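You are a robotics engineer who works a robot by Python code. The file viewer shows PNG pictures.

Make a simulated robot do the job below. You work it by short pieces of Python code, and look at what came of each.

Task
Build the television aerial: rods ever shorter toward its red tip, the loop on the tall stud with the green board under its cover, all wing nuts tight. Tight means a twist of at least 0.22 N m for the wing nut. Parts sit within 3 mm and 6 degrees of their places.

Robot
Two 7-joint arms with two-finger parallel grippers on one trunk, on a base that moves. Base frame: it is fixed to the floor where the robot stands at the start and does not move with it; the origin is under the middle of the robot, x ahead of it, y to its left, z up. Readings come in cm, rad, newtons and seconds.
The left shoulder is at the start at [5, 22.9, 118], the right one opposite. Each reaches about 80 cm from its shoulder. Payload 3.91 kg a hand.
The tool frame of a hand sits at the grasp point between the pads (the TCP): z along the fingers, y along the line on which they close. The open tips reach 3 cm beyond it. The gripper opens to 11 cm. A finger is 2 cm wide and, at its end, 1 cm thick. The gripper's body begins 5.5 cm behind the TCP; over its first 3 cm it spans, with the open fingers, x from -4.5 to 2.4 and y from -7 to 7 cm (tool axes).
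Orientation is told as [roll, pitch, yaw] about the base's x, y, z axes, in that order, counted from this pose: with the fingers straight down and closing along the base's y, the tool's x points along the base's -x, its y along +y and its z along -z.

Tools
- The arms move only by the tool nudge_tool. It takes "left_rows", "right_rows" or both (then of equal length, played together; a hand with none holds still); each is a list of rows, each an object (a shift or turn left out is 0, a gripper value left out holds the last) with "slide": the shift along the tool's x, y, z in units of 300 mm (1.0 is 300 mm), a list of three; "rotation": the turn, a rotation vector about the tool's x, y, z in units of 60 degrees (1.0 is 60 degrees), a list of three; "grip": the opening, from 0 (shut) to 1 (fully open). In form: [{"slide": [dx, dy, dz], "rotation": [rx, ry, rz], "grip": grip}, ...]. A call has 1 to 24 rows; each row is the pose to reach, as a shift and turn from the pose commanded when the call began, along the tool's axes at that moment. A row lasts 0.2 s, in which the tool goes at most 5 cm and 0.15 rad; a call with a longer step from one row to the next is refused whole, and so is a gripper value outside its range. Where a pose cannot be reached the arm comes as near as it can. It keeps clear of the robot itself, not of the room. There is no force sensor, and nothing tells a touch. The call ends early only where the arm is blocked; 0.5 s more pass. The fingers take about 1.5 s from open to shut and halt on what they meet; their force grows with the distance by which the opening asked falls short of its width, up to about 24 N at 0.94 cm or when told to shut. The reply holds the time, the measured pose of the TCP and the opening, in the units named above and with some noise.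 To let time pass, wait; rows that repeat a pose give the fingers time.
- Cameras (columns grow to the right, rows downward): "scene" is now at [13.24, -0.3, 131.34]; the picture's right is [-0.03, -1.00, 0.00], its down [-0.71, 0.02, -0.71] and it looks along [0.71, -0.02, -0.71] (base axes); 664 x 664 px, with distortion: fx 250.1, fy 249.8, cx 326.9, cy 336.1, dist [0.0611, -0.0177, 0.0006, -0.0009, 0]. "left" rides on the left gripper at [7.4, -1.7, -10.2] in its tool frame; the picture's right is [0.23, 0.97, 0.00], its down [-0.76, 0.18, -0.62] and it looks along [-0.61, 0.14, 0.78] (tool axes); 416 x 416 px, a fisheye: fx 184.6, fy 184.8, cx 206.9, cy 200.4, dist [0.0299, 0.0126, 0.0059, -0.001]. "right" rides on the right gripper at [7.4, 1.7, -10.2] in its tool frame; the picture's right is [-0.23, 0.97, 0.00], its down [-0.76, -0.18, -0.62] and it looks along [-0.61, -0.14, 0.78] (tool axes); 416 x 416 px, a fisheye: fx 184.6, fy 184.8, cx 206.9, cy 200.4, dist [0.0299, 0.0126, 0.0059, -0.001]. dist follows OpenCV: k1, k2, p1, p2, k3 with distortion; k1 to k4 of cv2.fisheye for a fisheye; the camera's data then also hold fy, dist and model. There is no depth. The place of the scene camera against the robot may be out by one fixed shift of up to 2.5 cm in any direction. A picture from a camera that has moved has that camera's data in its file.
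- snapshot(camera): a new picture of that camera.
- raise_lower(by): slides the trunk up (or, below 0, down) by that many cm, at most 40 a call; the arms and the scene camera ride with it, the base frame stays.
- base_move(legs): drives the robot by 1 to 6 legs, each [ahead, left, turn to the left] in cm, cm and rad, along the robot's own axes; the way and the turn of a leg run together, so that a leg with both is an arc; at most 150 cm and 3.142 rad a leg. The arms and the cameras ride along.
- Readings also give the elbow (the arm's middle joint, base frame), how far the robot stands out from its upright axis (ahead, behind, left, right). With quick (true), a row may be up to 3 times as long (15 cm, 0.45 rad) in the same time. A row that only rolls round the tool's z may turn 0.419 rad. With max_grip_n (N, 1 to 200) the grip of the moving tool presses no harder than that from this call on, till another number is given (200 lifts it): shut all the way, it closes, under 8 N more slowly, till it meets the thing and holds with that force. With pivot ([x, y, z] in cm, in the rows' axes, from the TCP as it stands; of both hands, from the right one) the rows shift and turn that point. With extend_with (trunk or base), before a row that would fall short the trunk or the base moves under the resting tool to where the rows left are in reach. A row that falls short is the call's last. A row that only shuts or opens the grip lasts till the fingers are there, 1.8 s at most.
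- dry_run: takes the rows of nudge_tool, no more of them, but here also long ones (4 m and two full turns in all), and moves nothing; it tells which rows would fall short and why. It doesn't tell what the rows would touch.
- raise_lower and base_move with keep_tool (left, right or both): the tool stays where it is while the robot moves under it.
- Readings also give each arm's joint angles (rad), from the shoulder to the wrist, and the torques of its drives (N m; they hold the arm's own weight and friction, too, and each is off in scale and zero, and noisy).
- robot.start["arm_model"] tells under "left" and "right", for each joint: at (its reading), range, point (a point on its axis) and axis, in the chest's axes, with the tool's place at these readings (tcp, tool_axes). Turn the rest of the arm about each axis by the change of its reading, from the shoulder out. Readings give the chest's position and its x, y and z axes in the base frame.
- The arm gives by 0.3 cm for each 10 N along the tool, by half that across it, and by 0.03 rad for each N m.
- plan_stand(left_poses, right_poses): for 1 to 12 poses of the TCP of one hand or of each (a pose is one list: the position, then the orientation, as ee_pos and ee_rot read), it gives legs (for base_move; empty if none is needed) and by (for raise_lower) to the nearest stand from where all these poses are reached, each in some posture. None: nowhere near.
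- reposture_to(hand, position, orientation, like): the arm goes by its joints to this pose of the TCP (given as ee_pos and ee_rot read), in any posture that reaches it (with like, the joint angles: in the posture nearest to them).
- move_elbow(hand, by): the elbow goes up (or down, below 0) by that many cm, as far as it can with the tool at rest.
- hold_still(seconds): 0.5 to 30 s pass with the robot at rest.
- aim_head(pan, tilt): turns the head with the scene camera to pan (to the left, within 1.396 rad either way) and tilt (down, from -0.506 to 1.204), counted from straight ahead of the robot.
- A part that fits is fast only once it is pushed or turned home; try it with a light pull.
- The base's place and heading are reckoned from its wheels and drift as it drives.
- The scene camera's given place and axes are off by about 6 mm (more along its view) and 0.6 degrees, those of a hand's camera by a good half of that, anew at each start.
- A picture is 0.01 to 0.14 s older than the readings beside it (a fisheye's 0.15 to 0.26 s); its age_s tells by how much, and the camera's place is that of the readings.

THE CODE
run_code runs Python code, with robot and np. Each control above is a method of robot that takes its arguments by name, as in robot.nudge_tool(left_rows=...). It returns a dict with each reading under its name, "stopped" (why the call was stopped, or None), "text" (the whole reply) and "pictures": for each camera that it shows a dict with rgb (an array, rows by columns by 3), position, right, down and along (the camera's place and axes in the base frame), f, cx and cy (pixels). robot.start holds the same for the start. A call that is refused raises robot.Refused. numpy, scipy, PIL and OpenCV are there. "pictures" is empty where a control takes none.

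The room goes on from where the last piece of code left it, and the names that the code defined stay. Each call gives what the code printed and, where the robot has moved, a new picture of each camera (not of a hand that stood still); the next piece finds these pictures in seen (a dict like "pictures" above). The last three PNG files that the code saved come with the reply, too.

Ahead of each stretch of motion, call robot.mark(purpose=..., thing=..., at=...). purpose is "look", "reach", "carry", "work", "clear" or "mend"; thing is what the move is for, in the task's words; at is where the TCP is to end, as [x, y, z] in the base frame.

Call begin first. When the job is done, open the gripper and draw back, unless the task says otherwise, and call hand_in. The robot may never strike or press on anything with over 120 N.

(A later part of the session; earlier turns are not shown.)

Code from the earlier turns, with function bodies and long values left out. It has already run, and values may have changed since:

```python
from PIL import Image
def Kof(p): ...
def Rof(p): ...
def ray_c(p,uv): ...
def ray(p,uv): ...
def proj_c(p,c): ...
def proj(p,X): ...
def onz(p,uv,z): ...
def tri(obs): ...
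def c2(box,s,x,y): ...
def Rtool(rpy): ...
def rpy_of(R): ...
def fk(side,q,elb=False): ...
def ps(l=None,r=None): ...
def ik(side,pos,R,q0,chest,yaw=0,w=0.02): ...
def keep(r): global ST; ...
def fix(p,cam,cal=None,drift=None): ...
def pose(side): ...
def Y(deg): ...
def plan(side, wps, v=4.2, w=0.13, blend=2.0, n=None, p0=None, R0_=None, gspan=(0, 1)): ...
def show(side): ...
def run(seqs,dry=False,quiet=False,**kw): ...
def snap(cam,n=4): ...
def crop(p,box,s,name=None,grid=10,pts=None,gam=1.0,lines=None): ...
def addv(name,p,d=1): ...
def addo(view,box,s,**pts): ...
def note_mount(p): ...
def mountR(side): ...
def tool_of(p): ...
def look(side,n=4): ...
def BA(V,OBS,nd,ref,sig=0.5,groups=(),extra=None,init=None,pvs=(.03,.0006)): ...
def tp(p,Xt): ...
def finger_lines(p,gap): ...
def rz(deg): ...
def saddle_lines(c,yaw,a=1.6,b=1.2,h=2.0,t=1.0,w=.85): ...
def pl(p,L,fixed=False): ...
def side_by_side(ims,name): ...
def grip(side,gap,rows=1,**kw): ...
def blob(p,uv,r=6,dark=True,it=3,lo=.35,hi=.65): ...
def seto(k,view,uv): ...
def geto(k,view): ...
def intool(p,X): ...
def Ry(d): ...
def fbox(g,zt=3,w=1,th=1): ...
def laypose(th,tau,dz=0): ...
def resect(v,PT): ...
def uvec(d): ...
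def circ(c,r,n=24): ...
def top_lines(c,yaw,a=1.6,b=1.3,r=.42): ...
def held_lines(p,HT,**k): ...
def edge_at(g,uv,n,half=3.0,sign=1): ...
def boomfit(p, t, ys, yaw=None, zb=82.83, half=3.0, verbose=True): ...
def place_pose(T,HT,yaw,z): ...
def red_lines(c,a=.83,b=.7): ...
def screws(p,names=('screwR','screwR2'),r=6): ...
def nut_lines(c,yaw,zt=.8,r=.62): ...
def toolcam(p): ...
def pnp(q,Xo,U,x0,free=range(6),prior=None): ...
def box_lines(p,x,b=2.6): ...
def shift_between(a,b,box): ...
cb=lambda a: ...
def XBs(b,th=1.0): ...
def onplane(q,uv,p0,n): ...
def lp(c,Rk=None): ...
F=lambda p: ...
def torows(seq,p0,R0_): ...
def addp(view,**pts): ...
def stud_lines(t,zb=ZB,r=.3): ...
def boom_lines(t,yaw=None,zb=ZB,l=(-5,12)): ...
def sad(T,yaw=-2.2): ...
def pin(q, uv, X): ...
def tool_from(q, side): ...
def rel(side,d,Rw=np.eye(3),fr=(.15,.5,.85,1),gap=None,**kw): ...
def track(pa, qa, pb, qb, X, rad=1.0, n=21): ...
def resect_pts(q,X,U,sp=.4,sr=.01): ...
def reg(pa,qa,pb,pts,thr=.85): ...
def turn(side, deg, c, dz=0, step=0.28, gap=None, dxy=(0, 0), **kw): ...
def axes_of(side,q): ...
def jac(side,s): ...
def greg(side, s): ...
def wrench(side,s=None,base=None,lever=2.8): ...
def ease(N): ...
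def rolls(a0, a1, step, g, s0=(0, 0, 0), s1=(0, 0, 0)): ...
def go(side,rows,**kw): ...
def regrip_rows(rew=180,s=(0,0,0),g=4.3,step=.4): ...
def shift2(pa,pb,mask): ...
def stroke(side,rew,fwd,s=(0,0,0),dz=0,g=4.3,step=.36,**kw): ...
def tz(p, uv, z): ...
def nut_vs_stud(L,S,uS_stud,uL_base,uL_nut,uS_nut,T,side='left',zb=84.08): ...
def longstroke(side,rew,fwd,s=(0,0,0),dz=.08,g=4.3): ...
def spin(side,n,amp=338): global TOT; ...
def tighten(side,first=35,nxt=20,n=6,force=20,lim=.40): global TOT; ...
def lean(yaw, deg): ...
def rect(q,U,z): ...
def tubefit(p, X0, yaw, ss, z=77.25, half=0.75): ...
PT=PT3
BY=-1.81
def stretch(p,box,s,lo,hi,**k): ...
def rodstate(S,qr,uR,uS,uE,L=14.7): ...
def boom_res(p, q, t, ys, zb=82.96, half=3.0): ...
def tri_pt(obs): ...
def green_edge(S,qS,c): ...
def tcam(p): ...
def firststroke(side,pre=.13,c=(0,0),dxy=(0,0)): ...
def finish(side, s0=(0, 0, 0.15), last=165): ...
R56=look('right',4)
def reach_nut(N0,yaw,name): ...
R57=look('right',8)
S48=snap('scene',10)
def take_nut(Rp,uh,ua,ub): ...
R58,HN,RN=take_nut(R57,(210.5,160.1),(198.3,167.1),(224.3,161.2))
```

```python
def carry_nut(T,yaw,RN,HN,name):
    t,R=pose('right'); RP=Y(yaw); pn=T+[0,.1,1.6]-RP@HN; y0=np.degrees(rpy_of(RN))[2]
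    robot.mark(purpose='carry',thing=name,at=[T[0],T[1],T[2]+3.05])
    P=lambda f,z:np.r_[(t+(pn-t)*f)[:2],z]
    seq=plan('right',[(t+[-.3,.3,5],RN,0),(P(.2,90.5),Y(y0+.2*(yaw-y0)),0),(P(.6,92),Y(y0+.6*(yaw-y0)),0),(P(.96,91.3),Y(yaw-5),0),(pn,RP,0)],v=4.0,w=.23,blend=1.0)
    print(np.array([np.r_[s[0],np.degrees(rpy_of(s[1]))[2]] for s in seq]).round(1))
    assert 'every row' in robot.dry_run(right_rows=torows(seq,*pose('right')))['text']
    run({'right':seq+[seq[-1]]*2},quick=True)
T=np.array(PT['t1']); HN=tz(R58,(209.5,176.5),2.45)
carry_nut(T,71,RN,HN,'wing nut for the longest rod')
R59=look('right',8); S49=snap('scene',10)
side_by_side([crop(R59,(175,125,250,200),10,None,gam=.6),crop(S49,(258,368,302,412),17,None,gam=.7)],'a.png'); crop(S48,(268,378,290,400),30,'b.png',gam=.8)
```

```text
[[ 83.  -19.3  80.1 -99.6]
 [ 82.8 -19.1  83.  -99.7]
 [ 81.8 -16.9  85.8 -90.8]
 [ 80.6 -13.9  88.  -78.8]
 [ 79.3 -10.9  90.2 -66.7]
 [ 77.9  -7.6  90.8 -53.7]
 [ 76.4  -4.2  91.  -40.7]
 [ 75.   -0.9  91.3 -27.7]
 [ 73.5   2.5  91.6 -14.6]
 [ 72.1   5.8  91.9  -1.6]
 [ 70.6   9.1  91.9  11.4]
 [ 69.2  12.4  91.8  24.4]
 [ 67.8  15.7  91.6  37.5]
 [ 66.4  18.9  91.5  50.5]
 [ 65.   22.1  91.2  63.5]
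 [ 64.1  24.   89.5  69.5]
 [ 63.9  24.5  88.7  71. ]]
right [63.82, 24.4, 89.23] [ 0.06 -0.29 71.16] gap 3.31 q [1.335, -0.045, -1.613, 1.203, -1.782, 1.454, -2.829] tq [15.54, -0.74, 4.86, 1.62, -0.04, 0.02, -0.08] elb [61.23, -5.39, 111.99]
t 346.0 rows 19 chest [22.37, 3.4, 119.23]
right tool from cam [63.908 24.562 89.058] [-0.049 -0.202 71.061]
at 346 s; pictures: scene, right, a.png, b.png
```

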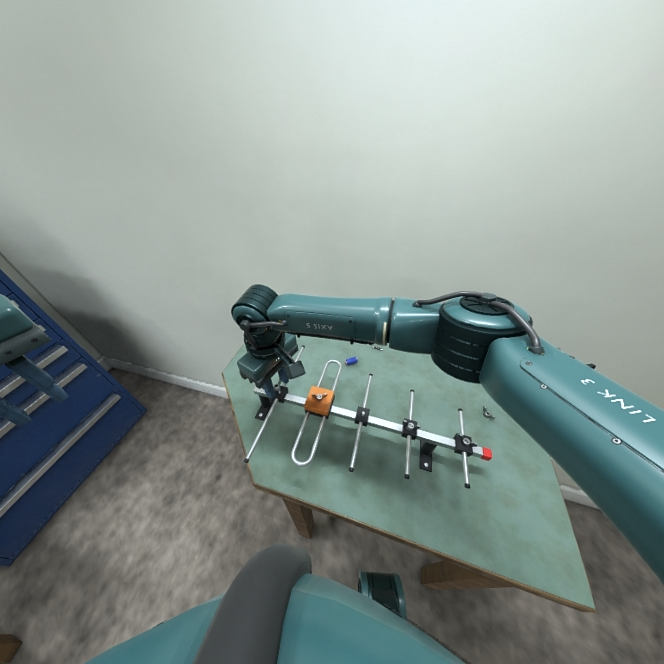

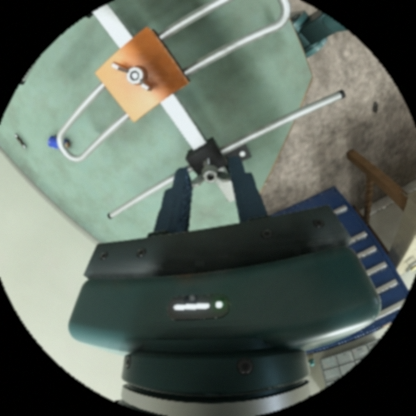

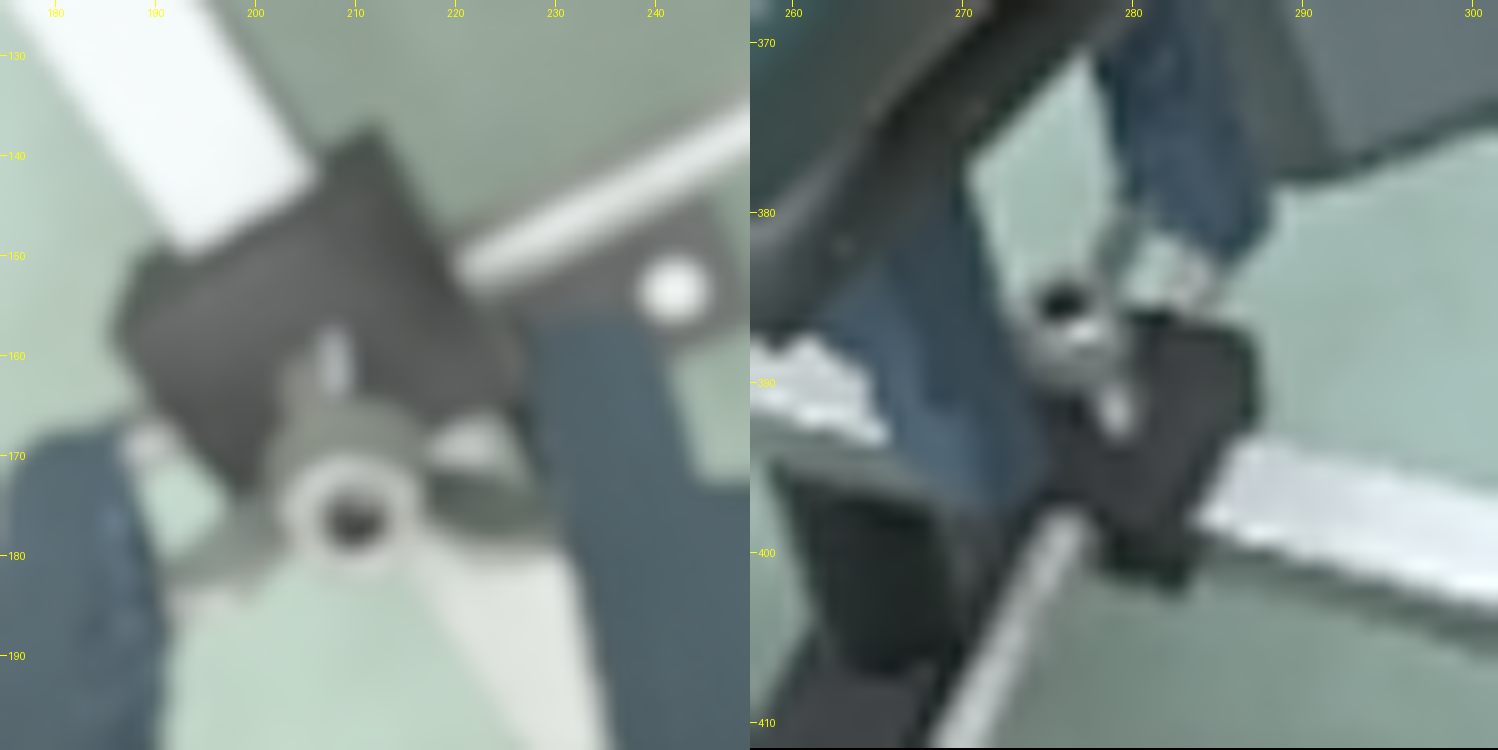

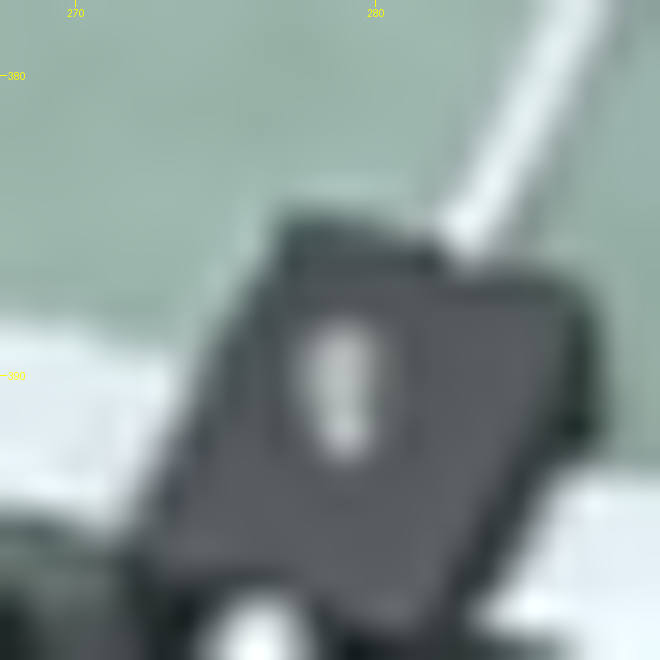

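```python
q=F(R59); cs=top_lines(PT['t2']+[-.04,.03,-.58],BY,2.58,2.58,.4); print(proj(q,cs[0][:4]).round(1),proj(q,PT['t2']),proj(q,PT['screwL']),proj(q,[T[0],T[1],84.08]))
crop(R59,(85,15,200,130),7,'b.png',gam=.9)
Xs=[PT['screwL'],PT['t2']+[0,0,.2],np.r_[T[:2],84.08]]; Us=[blob(R59,(241.8,153.3),5,False),blob(R59,(135,75),8,False),(206.3,160.7)]
q59=resect_pts(q,Xs,Us); boom_res(R59,q59,T,[-2.5,-3.5,-4.5,-5.5,-13,-14])
uT1=np.array([278.8,389.4]); sh=shift_between(S48,S49,(240,420,325,470))[0]; print(sh)
qS=pin(F(S49),uT1+sh,T); uL=np.array([209.6,176.3]); uS=np.array([276.1,385.6]); X,res=tri([(q59,uL),(qS,uS)]); tt,Rt=tool_from(q59,'right'); print('tri',X-T,res,'in tool',(X-tt)@Rt)
X2=tt+Rt@tz(R59,uL,2.45); print('by depth',X2-T,np.degrees(rpy_of(Rt)))
ln=sad(T,BY)+[circ(T,.3),circ(X,.6),circ(X-[0,0,.85],.72)]
side_by_side([crop(R59,(175,125,250,200),10,None,gam=.6,lines=pl(q59,ln,True)),crop(S49,(258,368,302,412),17,None,gam=.7,lines=pl(qS,ln,True))],'a.png')
```

```text
[[150.9  25.7]
 [ 97.8  71.5]
 [136.6 121.7]
 [191.   84. ]] [138.825  75.864] [243.307 154.045] [208.396 161.673]
resect [-0.13   0.262 -0.026 -0.002  0.003 -0.008] res [ 0.  -0.2  0.1 -0.  -0.1  0.2]
[[ -2.5   -3.5   -4.5   -5.5  -13.   -14.  ]
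 [  0.03   0.01   0.01   0.    -0.01  -0.02]
 [ -0.01  -0.01  -0.03  -0.03  -0.07  -0.06]
 [  0.01  -0.    -0.01  -0.01  -0.04  -0.04]]
[-0.007  0.138]
tri [-0.065  0.42   1.574] [[-0.1, -0.8], [-0.2, -0.2]] in tool [-0.089 -0.116  2.763]
by depth [-0.128  0.331  1.887] [ 0.069 -0.068 70.609]
at 346 s; pictures: b.png, a.png
```

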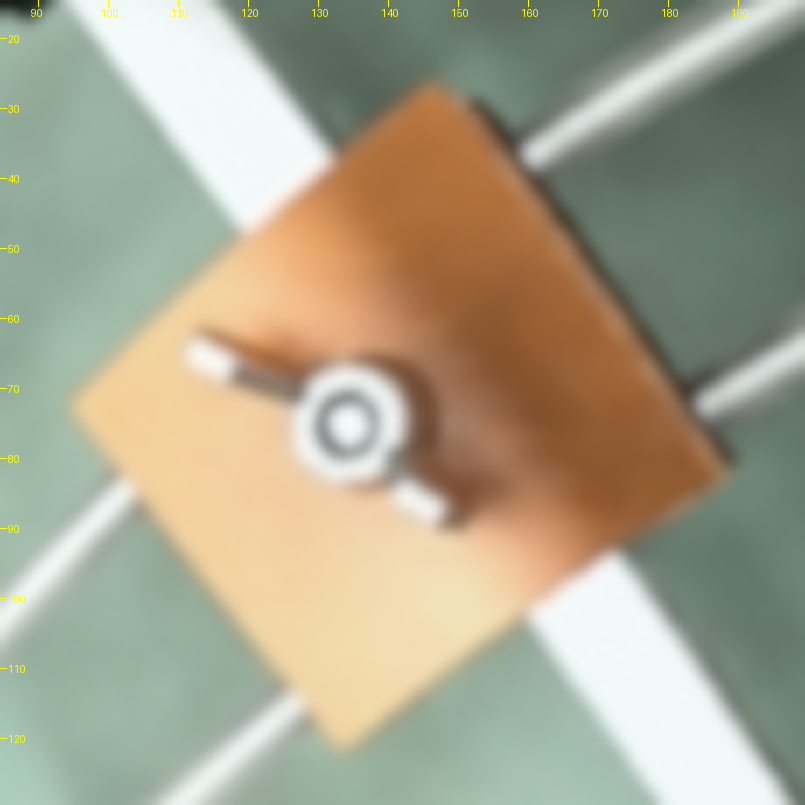

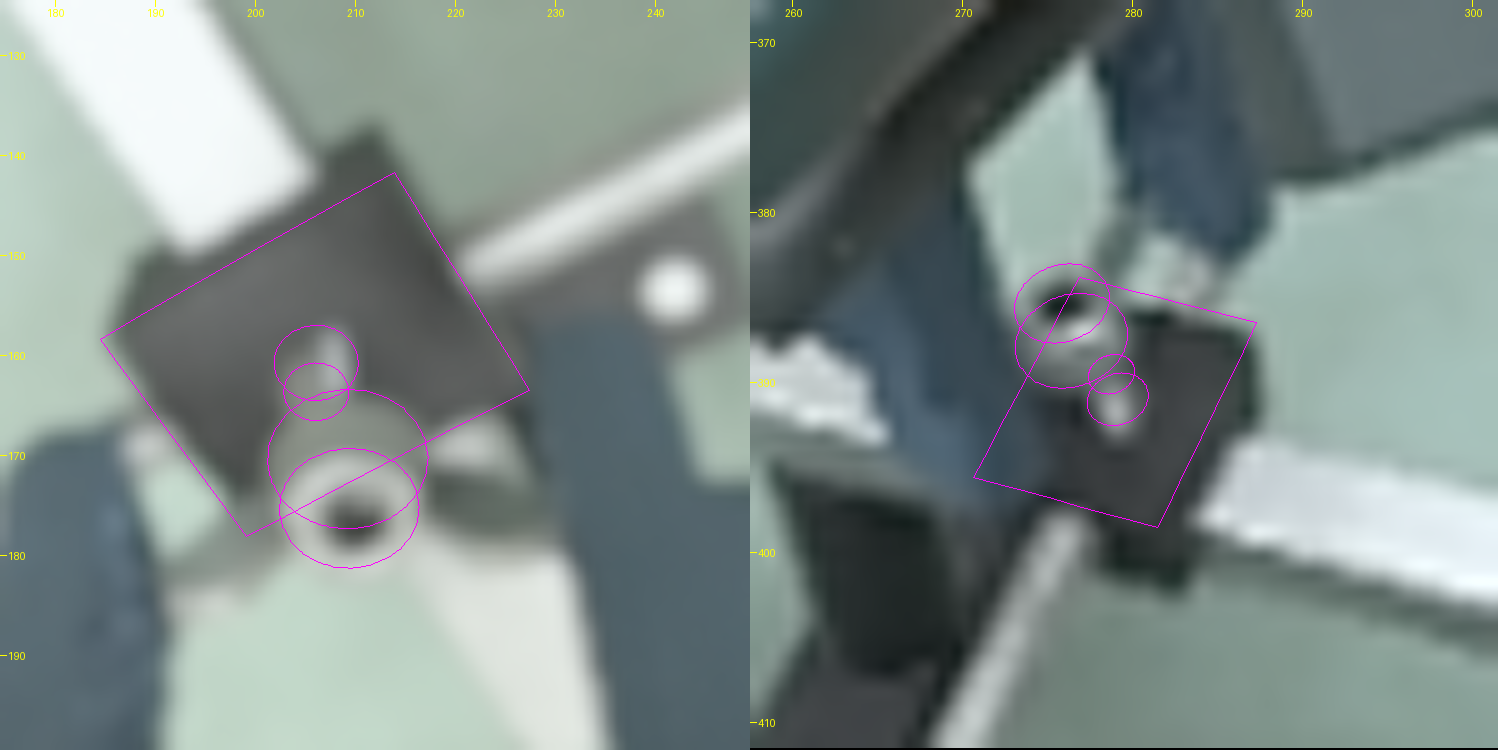

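```python
print(pose('right'))
```

```text
(array([63.908, 24.562, 89.058]), array([[-0.325, -0.946,  0.002],
       [-0.946,  0.325,  0.003],
       [-0.004, -0.001, -1.   ]]))
at 346 s; pictures: none, as the robot has not moved
```

```python
R60=look('right',4); S50=snap('scene',4)
crop(R60,(140,100,280,260),6,'/tmp/a.png')
crop(S50,(240,340,320,420),10,'/tmp/b.png')
Image.fromarray(S50['rgb'].astype(np.uint8)).save('/tmp/c.png')
print(PT)
```

```text
right tool from cam [63.908 24.562 89.058] [-0.049 -0.202 71.061]
{'A0': array([ 55.777, -27.776,  77.224]), 'A1': array([ 85.356, -30.056,  77.23 ]), 'Ah': array([ 70.492, -28.904,  77.78 ]), 'B0': array([91.058, -6.672, 77.233]), 'B1': array([ 91.001, -28.354,  77.232]), 'Bh': array([ 91.122, -17.442,  77.779]), 'C0': array([68.477, 35.26 , 77.232]), 'C1': array([83.079, 34.541, 77.23 ]), 'Cc0': array([74.069, 33.702, 77.776]), 'Cc1': array([74.053, 36.157, 77.78 ]), 'Cc2': array([77.244, 36.073, 77.778]), 'Cc3': array([77.151, 33.579, 77.778]), 'Cfar': array([ 70.07 , -14.023,  83.667]), 'Ch': array([75.678, 34.908, 77.777]), 'D0': array([71.931, 40.48 , 77.227]), 'D1': array([90.075, 39.721, 77.229]), 'E0': array([73.694, -1.487, 77.778]), 'E1': array([71.595,  0.008, 77.779]), 'E2': array([73.422,  2.608, 77.78 ]), 'E3': array([75.514,  1.116, 77.779]), 'Eh': array([73.554,  0.561, 77.779]), 'b1': array([64.029, 24.418, 82.953]), 'b2': array([63.729, 14.967, 82.972]), 'b3': array([63.403,  5.527, 82.967]), 'b4': array([63.124, -3.997, 82.967]), 'b5': array([ 62.777, -13.956,  82.961]), 'board': array([ 50.874, -24.228,  76.119]), 'boomE0': array([63.505, 30.898, 82.957]), 'boomE1': array([64.947, 30.94 , 82.956]), 'coil1': array([ 52.003, -23.922,  76.677]), 'coil2': array([ 49.776, -24.626,  76.707]), 'cornerFR':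 array([ 46.114, -33.266,  75.534]), 'cornerL': array([70.516, 45.549, 75.537]), 'cover': array([ 84.086, -10.585,  77.536]), 'footL0': array([60.28 , 30.429, 76.128]), 'footL1': array([60.24 , 28.045, 76.122]), 'footL2': array([68.177, 27.776, 76.126]), 'footL3': array([68.246, 30.229, 76.125]), 'footR0': array([59.024, -7.635, 76.126]), 'footR1': array([ 58.959, -10.026,  76.125]), 'footR2': array([66.969, -7.906, 76.129]), 'footR3': array([ 66.899, -10.322,  76.123]), 'looph': array([89.947, 21.027, 77.721]), 'n1': array([64.496, 34.881, 76.563]), 'n1w0': array([65.287, 33.915, 77.411]), 'n1w1': array([63.707, 35.853, 77.411]), 'n2': array([83.492, 27.319, 76.571]), 'n4': array([87.238, -0.03 , 76.472]), 'n5': array([ 75.561, -22.991,  76.458]), 'n6': array([ 82.98 , -19.62 ,  76.363]), 'red': array([ 62.63 , -18.199,  82.889]), 'screwL': array([61.237, 29.248, 76.459]), 'screwL2': array([67.243, 29.023, 76.459]), 'screwR': array([59.978, -8.864, 76.459]), 'screwR2': array([65.985, -9.104, 76.46 ]), 't1': array([64.006, 24.405, 84.673]), 't2': array([63.748, 14.942, 86.272]), 't3': array([63.444,  5.504, 84.674]), 't4': array([63.111, -3.982, 84.675]), 't5': array([ 62.797, -13.961,  84.671]), 'w2a': array([83.273, 26.107, 77.413]), 'w2b': array([83.805, 28.541, 77.409])}
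at 346 s; pictures: a.png, b.png, c.png
```

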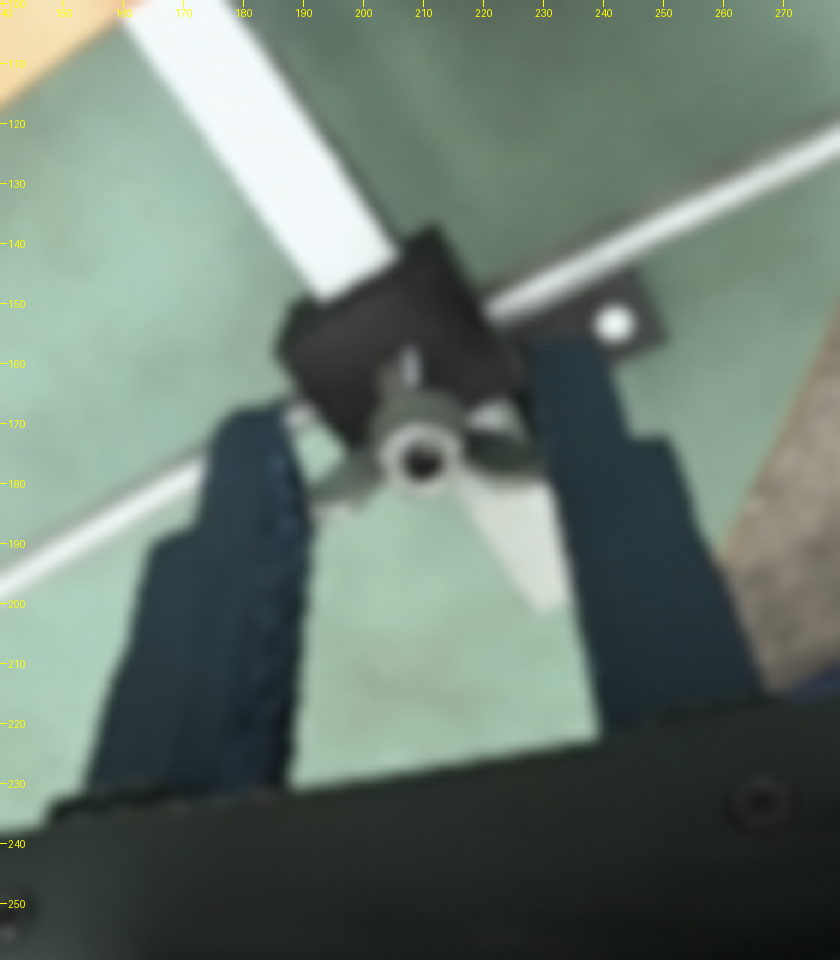

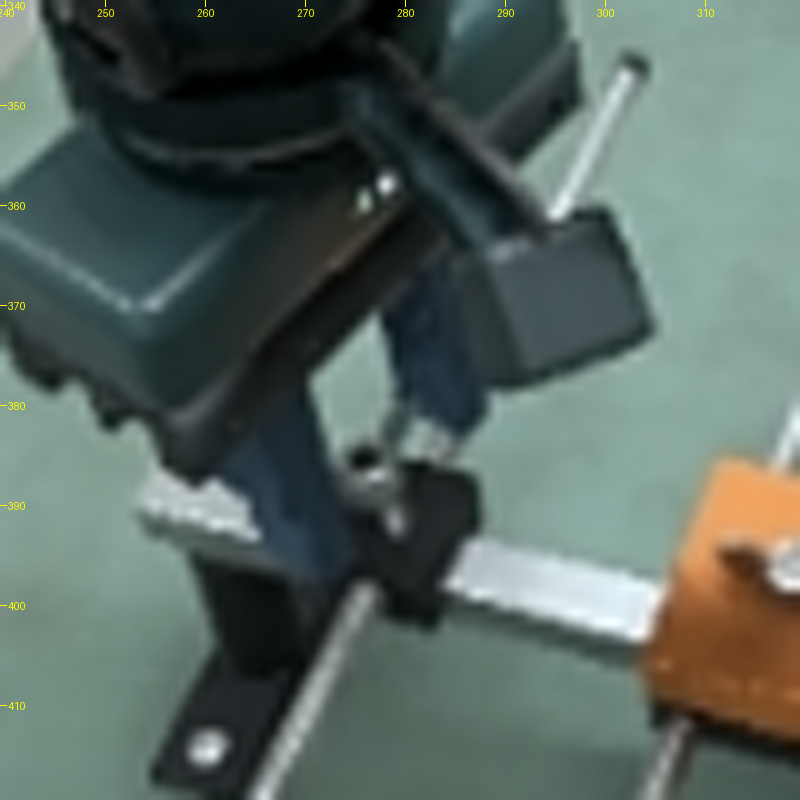

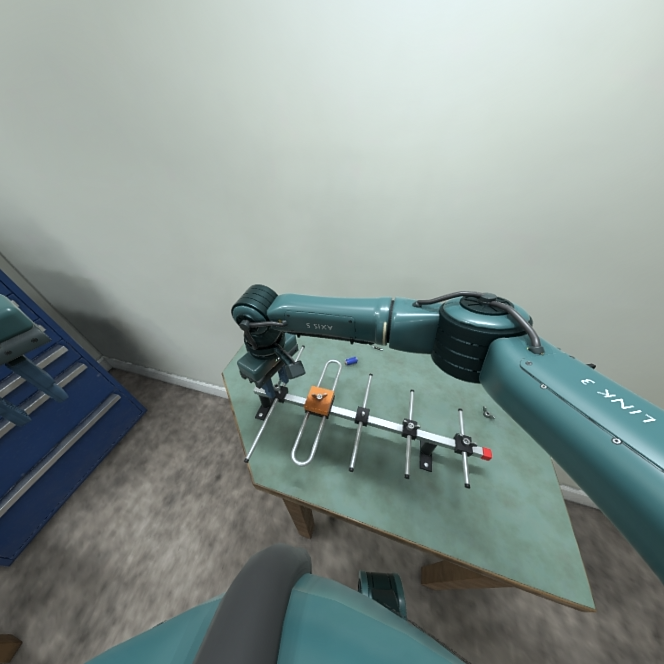

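```python
T=PT['t1']
t,R=pose('right'); d=np.array([.11,-.35,-.8])
robot.mark(purpose='carry',thing='wing nut',at=[float(T[0]),float(T[1]),float(T[2]+3.05)])
s=d@R
rows=[{'slide':(np.array([s[0]*f,s[1]*f,s[2]*g])/30).tolist(),'rotation':[0,0,0],'grip':0.} for f,g in ((.6,.3),(1,.75),(1,1),(1,1))]
go('right',rows); wrench('right')
R61=look('right',4); S51=snap('scene',4)
crop(R61,(170,130,250,210),10,'/tmp/a.png')
crop(S51,(255,365,305,415),16,'/tmp/b.png')
```

```text
right [63.86, 24.19, 88.2] [ 0.   -0.34 71.1 ] gap 3.31 q [1.321, -0.038, -1.625, 1.204, -1.792, 1.438, -2.829] tq [15.22, -0.9, 5.04, 1.25, -0.02, 0.11, -0.01] elb [61.44, -5.47, 111.43]
t 347.1 fk [ 45.839   8.028 -31.033] rows 4
right lateral F [-0.1  0.5] twist 0.04 tq [15.22 -0.9   5.04  1.25 -0.02  0.11 -0.01]
right tool from cam [63.955 24.27  88.059] [-0.066 -0.286 70.982]
at 347 s; pictures: scene, right, a.png, b.png
```

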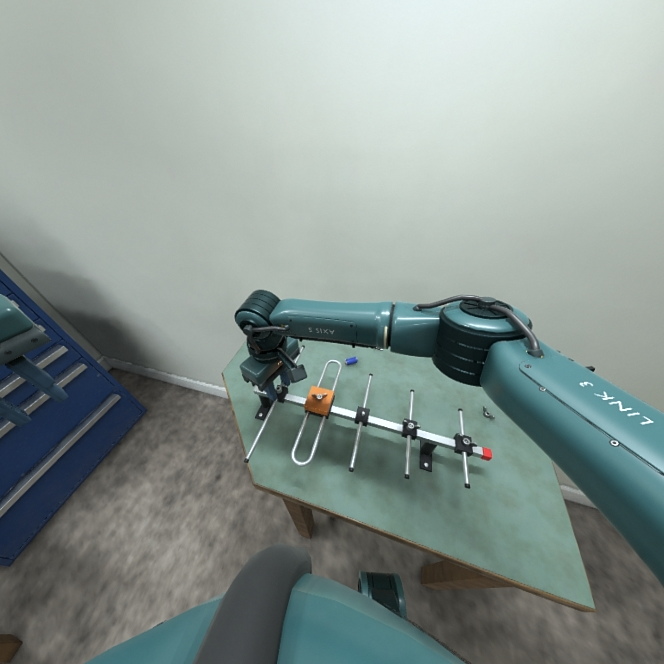

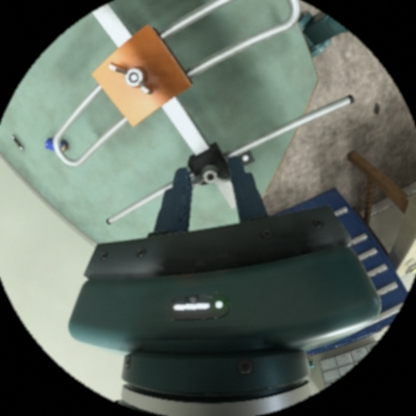

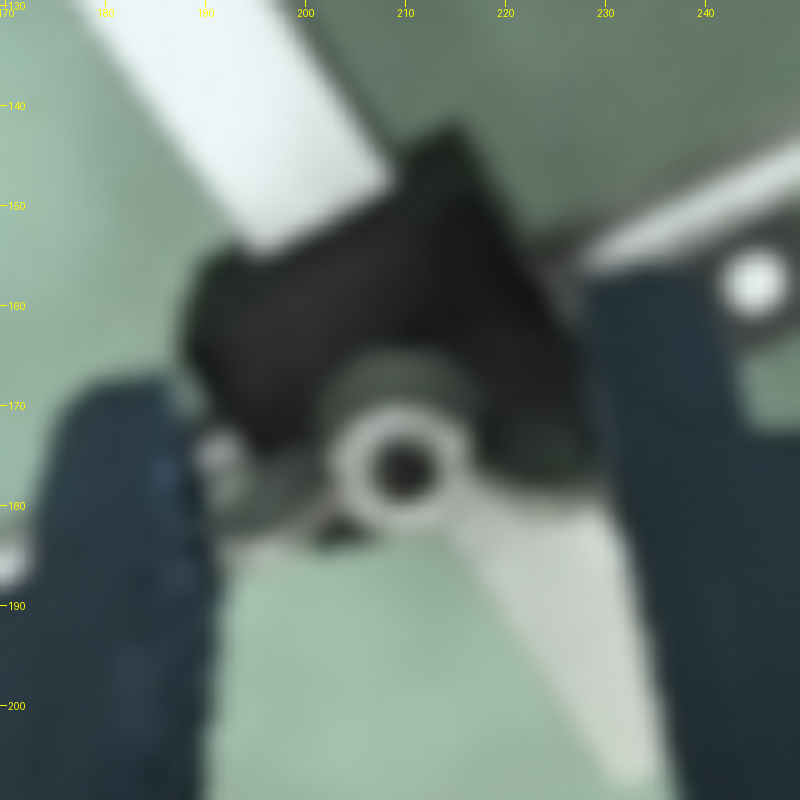

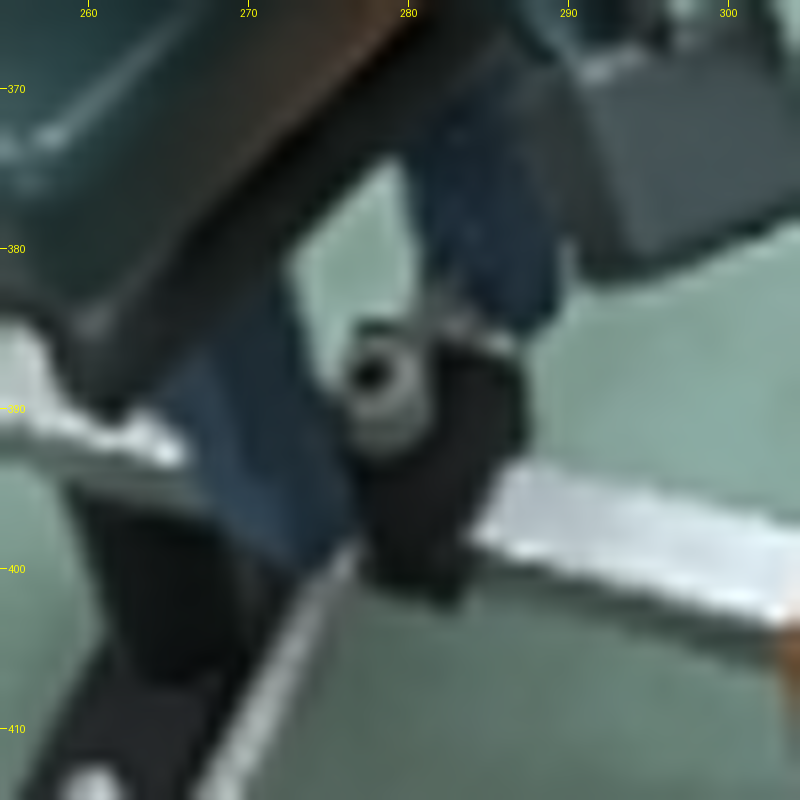

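```python
pts=[(PT['t2']+[0,0,0.1],1.6),(np.r_[PT['b1'][:2]+[0,-1.6],83.3],1.2),(PT['screwL'],1.0),(np.array([63.85,18.0,83.5]),1.3),(np.array([78.5,23.9,83.6]),1.2),(np.array([49.3,24.8,83.6]),1.2),(np.array([83.,11,76.5]),1.5),(np.array([66.3,17.2,85.69]),1.0),(np.array([61.3,17.3,85.69]),1.0),(np.array([66.1,12.5,85.69]),1.0)]
q61=reg(R59,q59,R61,pts)
uL=blob(R61,(210,176),4); print(uL)
uS=blob(S51,(277.7,387.8),2); print(uS, blob(S50,(276,385.3),2))
qs=pin(F(S48),uT1,T)
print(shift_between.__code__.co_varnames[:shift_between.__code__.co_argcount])
X,res=tri([(q61,uL),(qs,uS)]); print('tri',X-T,res)
# by depth
o=q61['position']; q0=F(R61); t,R=tool_of(R61); HN=tz(R61,uL,2.45); dist=np.linalg.norm(t+R@HN-q0['position']); print('depth',o+ray(q61,uL)*dist-T, HN, np.linalg.norm(X-o),dist)
print(blob(S51,(260,414.2),3,dark=False),blob(S48,(260,414.2),3,dark=False))
```

```text
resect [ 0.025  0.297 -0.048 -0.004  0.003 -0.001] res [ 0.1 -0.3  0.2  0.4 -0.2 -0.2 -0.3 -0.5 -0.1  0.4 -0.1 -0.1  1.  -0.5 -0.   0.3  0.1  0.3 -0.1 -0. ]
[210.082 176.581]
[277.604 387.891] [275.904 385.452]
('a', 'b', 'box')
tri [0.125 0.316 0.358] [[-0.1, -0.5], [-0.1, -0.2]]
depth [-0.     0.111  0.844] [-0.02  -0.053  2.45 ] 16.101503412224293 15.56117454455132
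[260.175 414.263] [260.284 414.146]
at 347 s; pictures: none, as the robot has not moved
```

```python
print(onz(qs,uS,T[2]+.84)-T, onz(qs,uS+[.6,.1],T[2]+.84)-T)
t,R=pose('right'); d=np.array([0,-.12,-.3]); s=d@R
rows=[{'slide':(np.array([s[0]*f,s[1]*f,s[2]*g])/30).tolist(),'rotation':[0,0,0],'grip':0.} for f,g in ((1,.3),(1,1),(1,1))]
go('right',rows); wrench('right')
R62=look('right',4); S52=snap('scene',4)
q62=reg(R59,q59,R62,pts); uL=blob(R62,(210,176),4); print(uL)
def bydepth(p,q,u,T,z=2.45):
    t,R=tool_of(p); HN=tz(p,u,z); dist=np.linalg.norm(t+R@HN-F(p)['position']); e=q['position']+ray(q,u)*dist-T; print('hub top - stud top',e.round(3),'HN',HN); return e
bydepth(R62,q62,uL,T)
crop(R62,(170,130,250,210),10,'/tmp/a.png')
crop(S52,(255,365,305,415),16,'/tmp/b.png')
```

```text
[-0.183  0.081  0.84 ] [-0.174 -0.057  0.84 ]
right [63.95, 24.02, 87.93] [-0.11 -0.34 70.99] gap 3.3 q [1.318, -0.037, -1.627, 1.201, -1.794, 1.433, -2.833] tq [14.29, -1.88, 4.34, 1.19, 0.25, 0.14, -0.07] elb [61.16, -5.59, 111.38]
t 347.9 fk [ 45.912   7.971 -31.238] rows 3
right lateral F [1.2 0.6] twist -0.02 tq [14.29 -1.88  4.34  1.19  0.25  0.14 -0.07]
right tool from cam [64.088 24.112 87.741] [-0.094 -0.298 71.003]
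resect [-0.142  0.379  0.195 -0.004  0.003 -0.002] res [ 0.  -0.5  0.3  0.4 -0.3 -0.3 -0.4 -0.9 -0.2  0.4 -0.  -0.1  1.1 -0.6 -0.1  0.3  0.3  0.2  0.   0.2]
[210.198 176.95 ]
hub top - stud top [-0.008  0.066  0.771] HN [-0.058 -0.051  2.45 ]
at 348 s; pictures: scene, a.png, b.png
```

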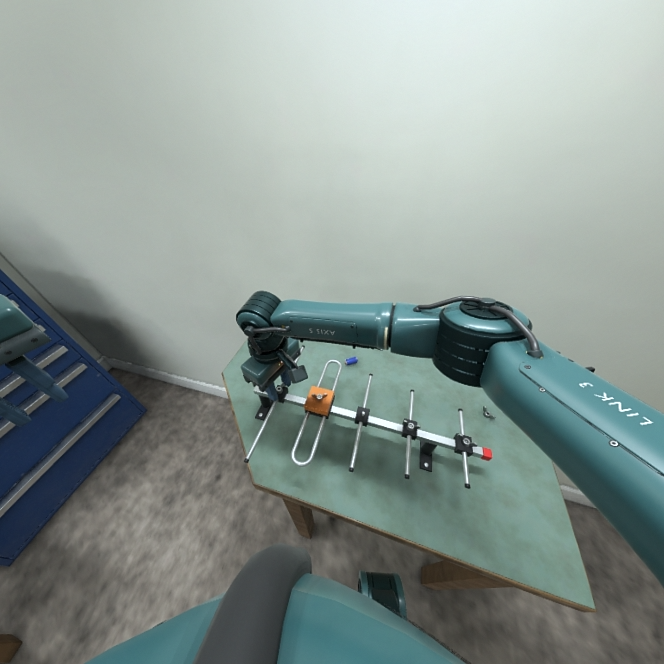

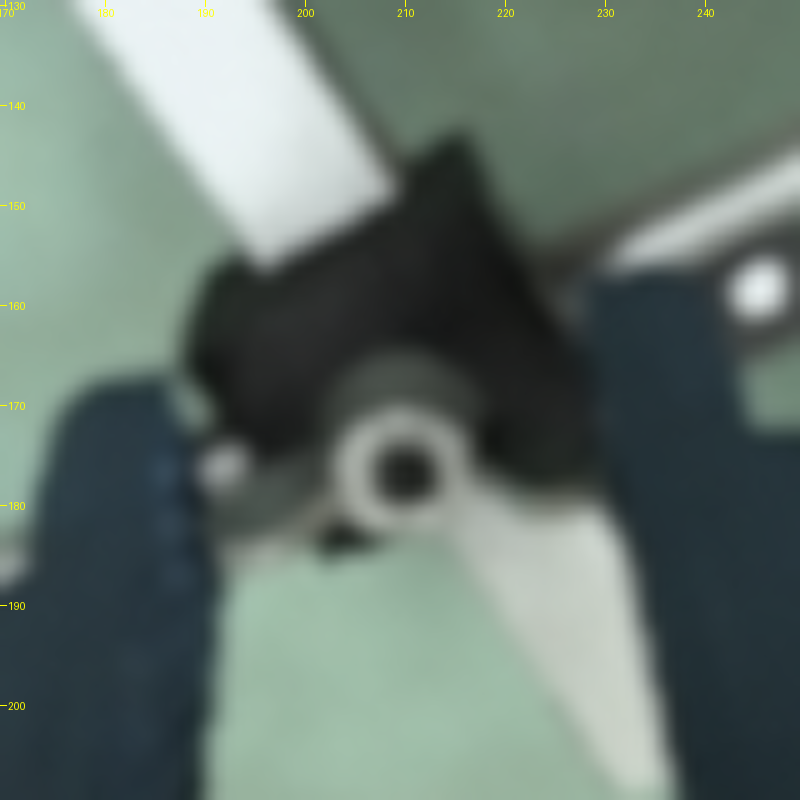

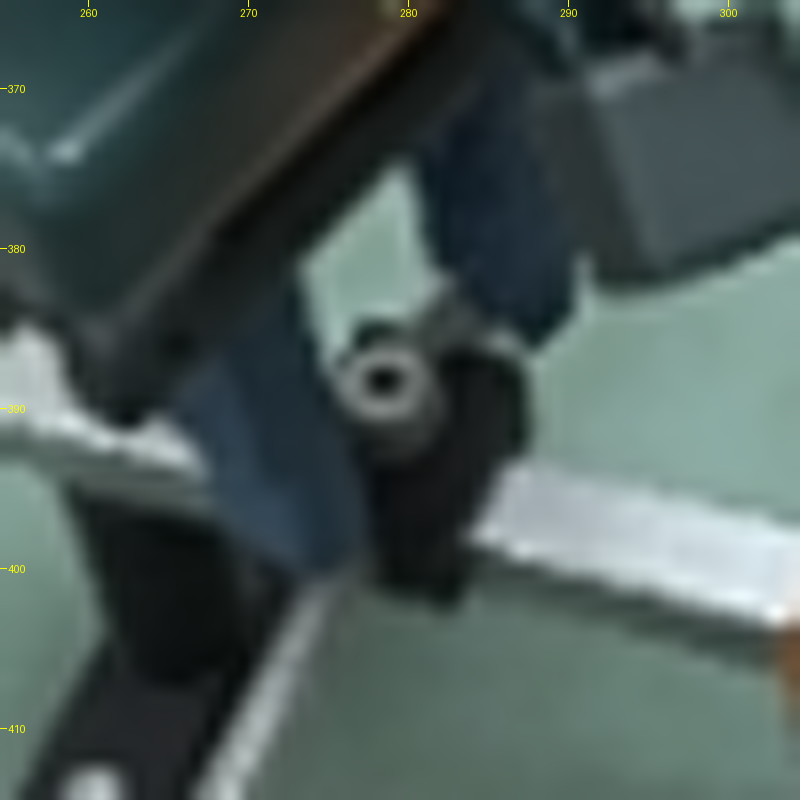

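```python
robot.mark(purpose='work',thing='wing nut',at=[float(T[0]),float(T[1]),float(T[2]+2.75)])
TOT=firststroke('right',pre=.09,c=(-.05,0.01)); print(TOT)
R63=look('right',4); S53=snap('scene',4); uL=blob(R63,(210,177),4); print(uL,tz(R63,uL,2.45))
crop(R63,(170,130,250,210),10,'/tmp/a.png')
crop(S53,(255,365,305,415),16,'/tmp/b.png')
```

```text
right [64.21, 24.09, 87.7] [-0.57 -0.63 99.81] gap 1.32 q [0.944, -0.113, -1.082, 1.208, -2.375, 1.761, 2.759] tq [11.12, -4.04, 2.45, 4.12, 0.88, 1.55, -0.02] elb [56.22, -4.96, 102.14]
t 352.2 fk [ 45.976   7.922 -31.488] rows 20
right lateral F [5.5 6.1] twist 0.03 tq [11.12 -4.04  2.45  4.12  0.88  1.55 -0.02]
330.76853512902426
right tool from cam [64.222 24.171 87.498] [-0.547 -0.626 99.8  ]
[209.687 177.677] [-0.117 -0.109  2.45 ]
at 352 s; pictures: scene, right, a.png, b.png
```

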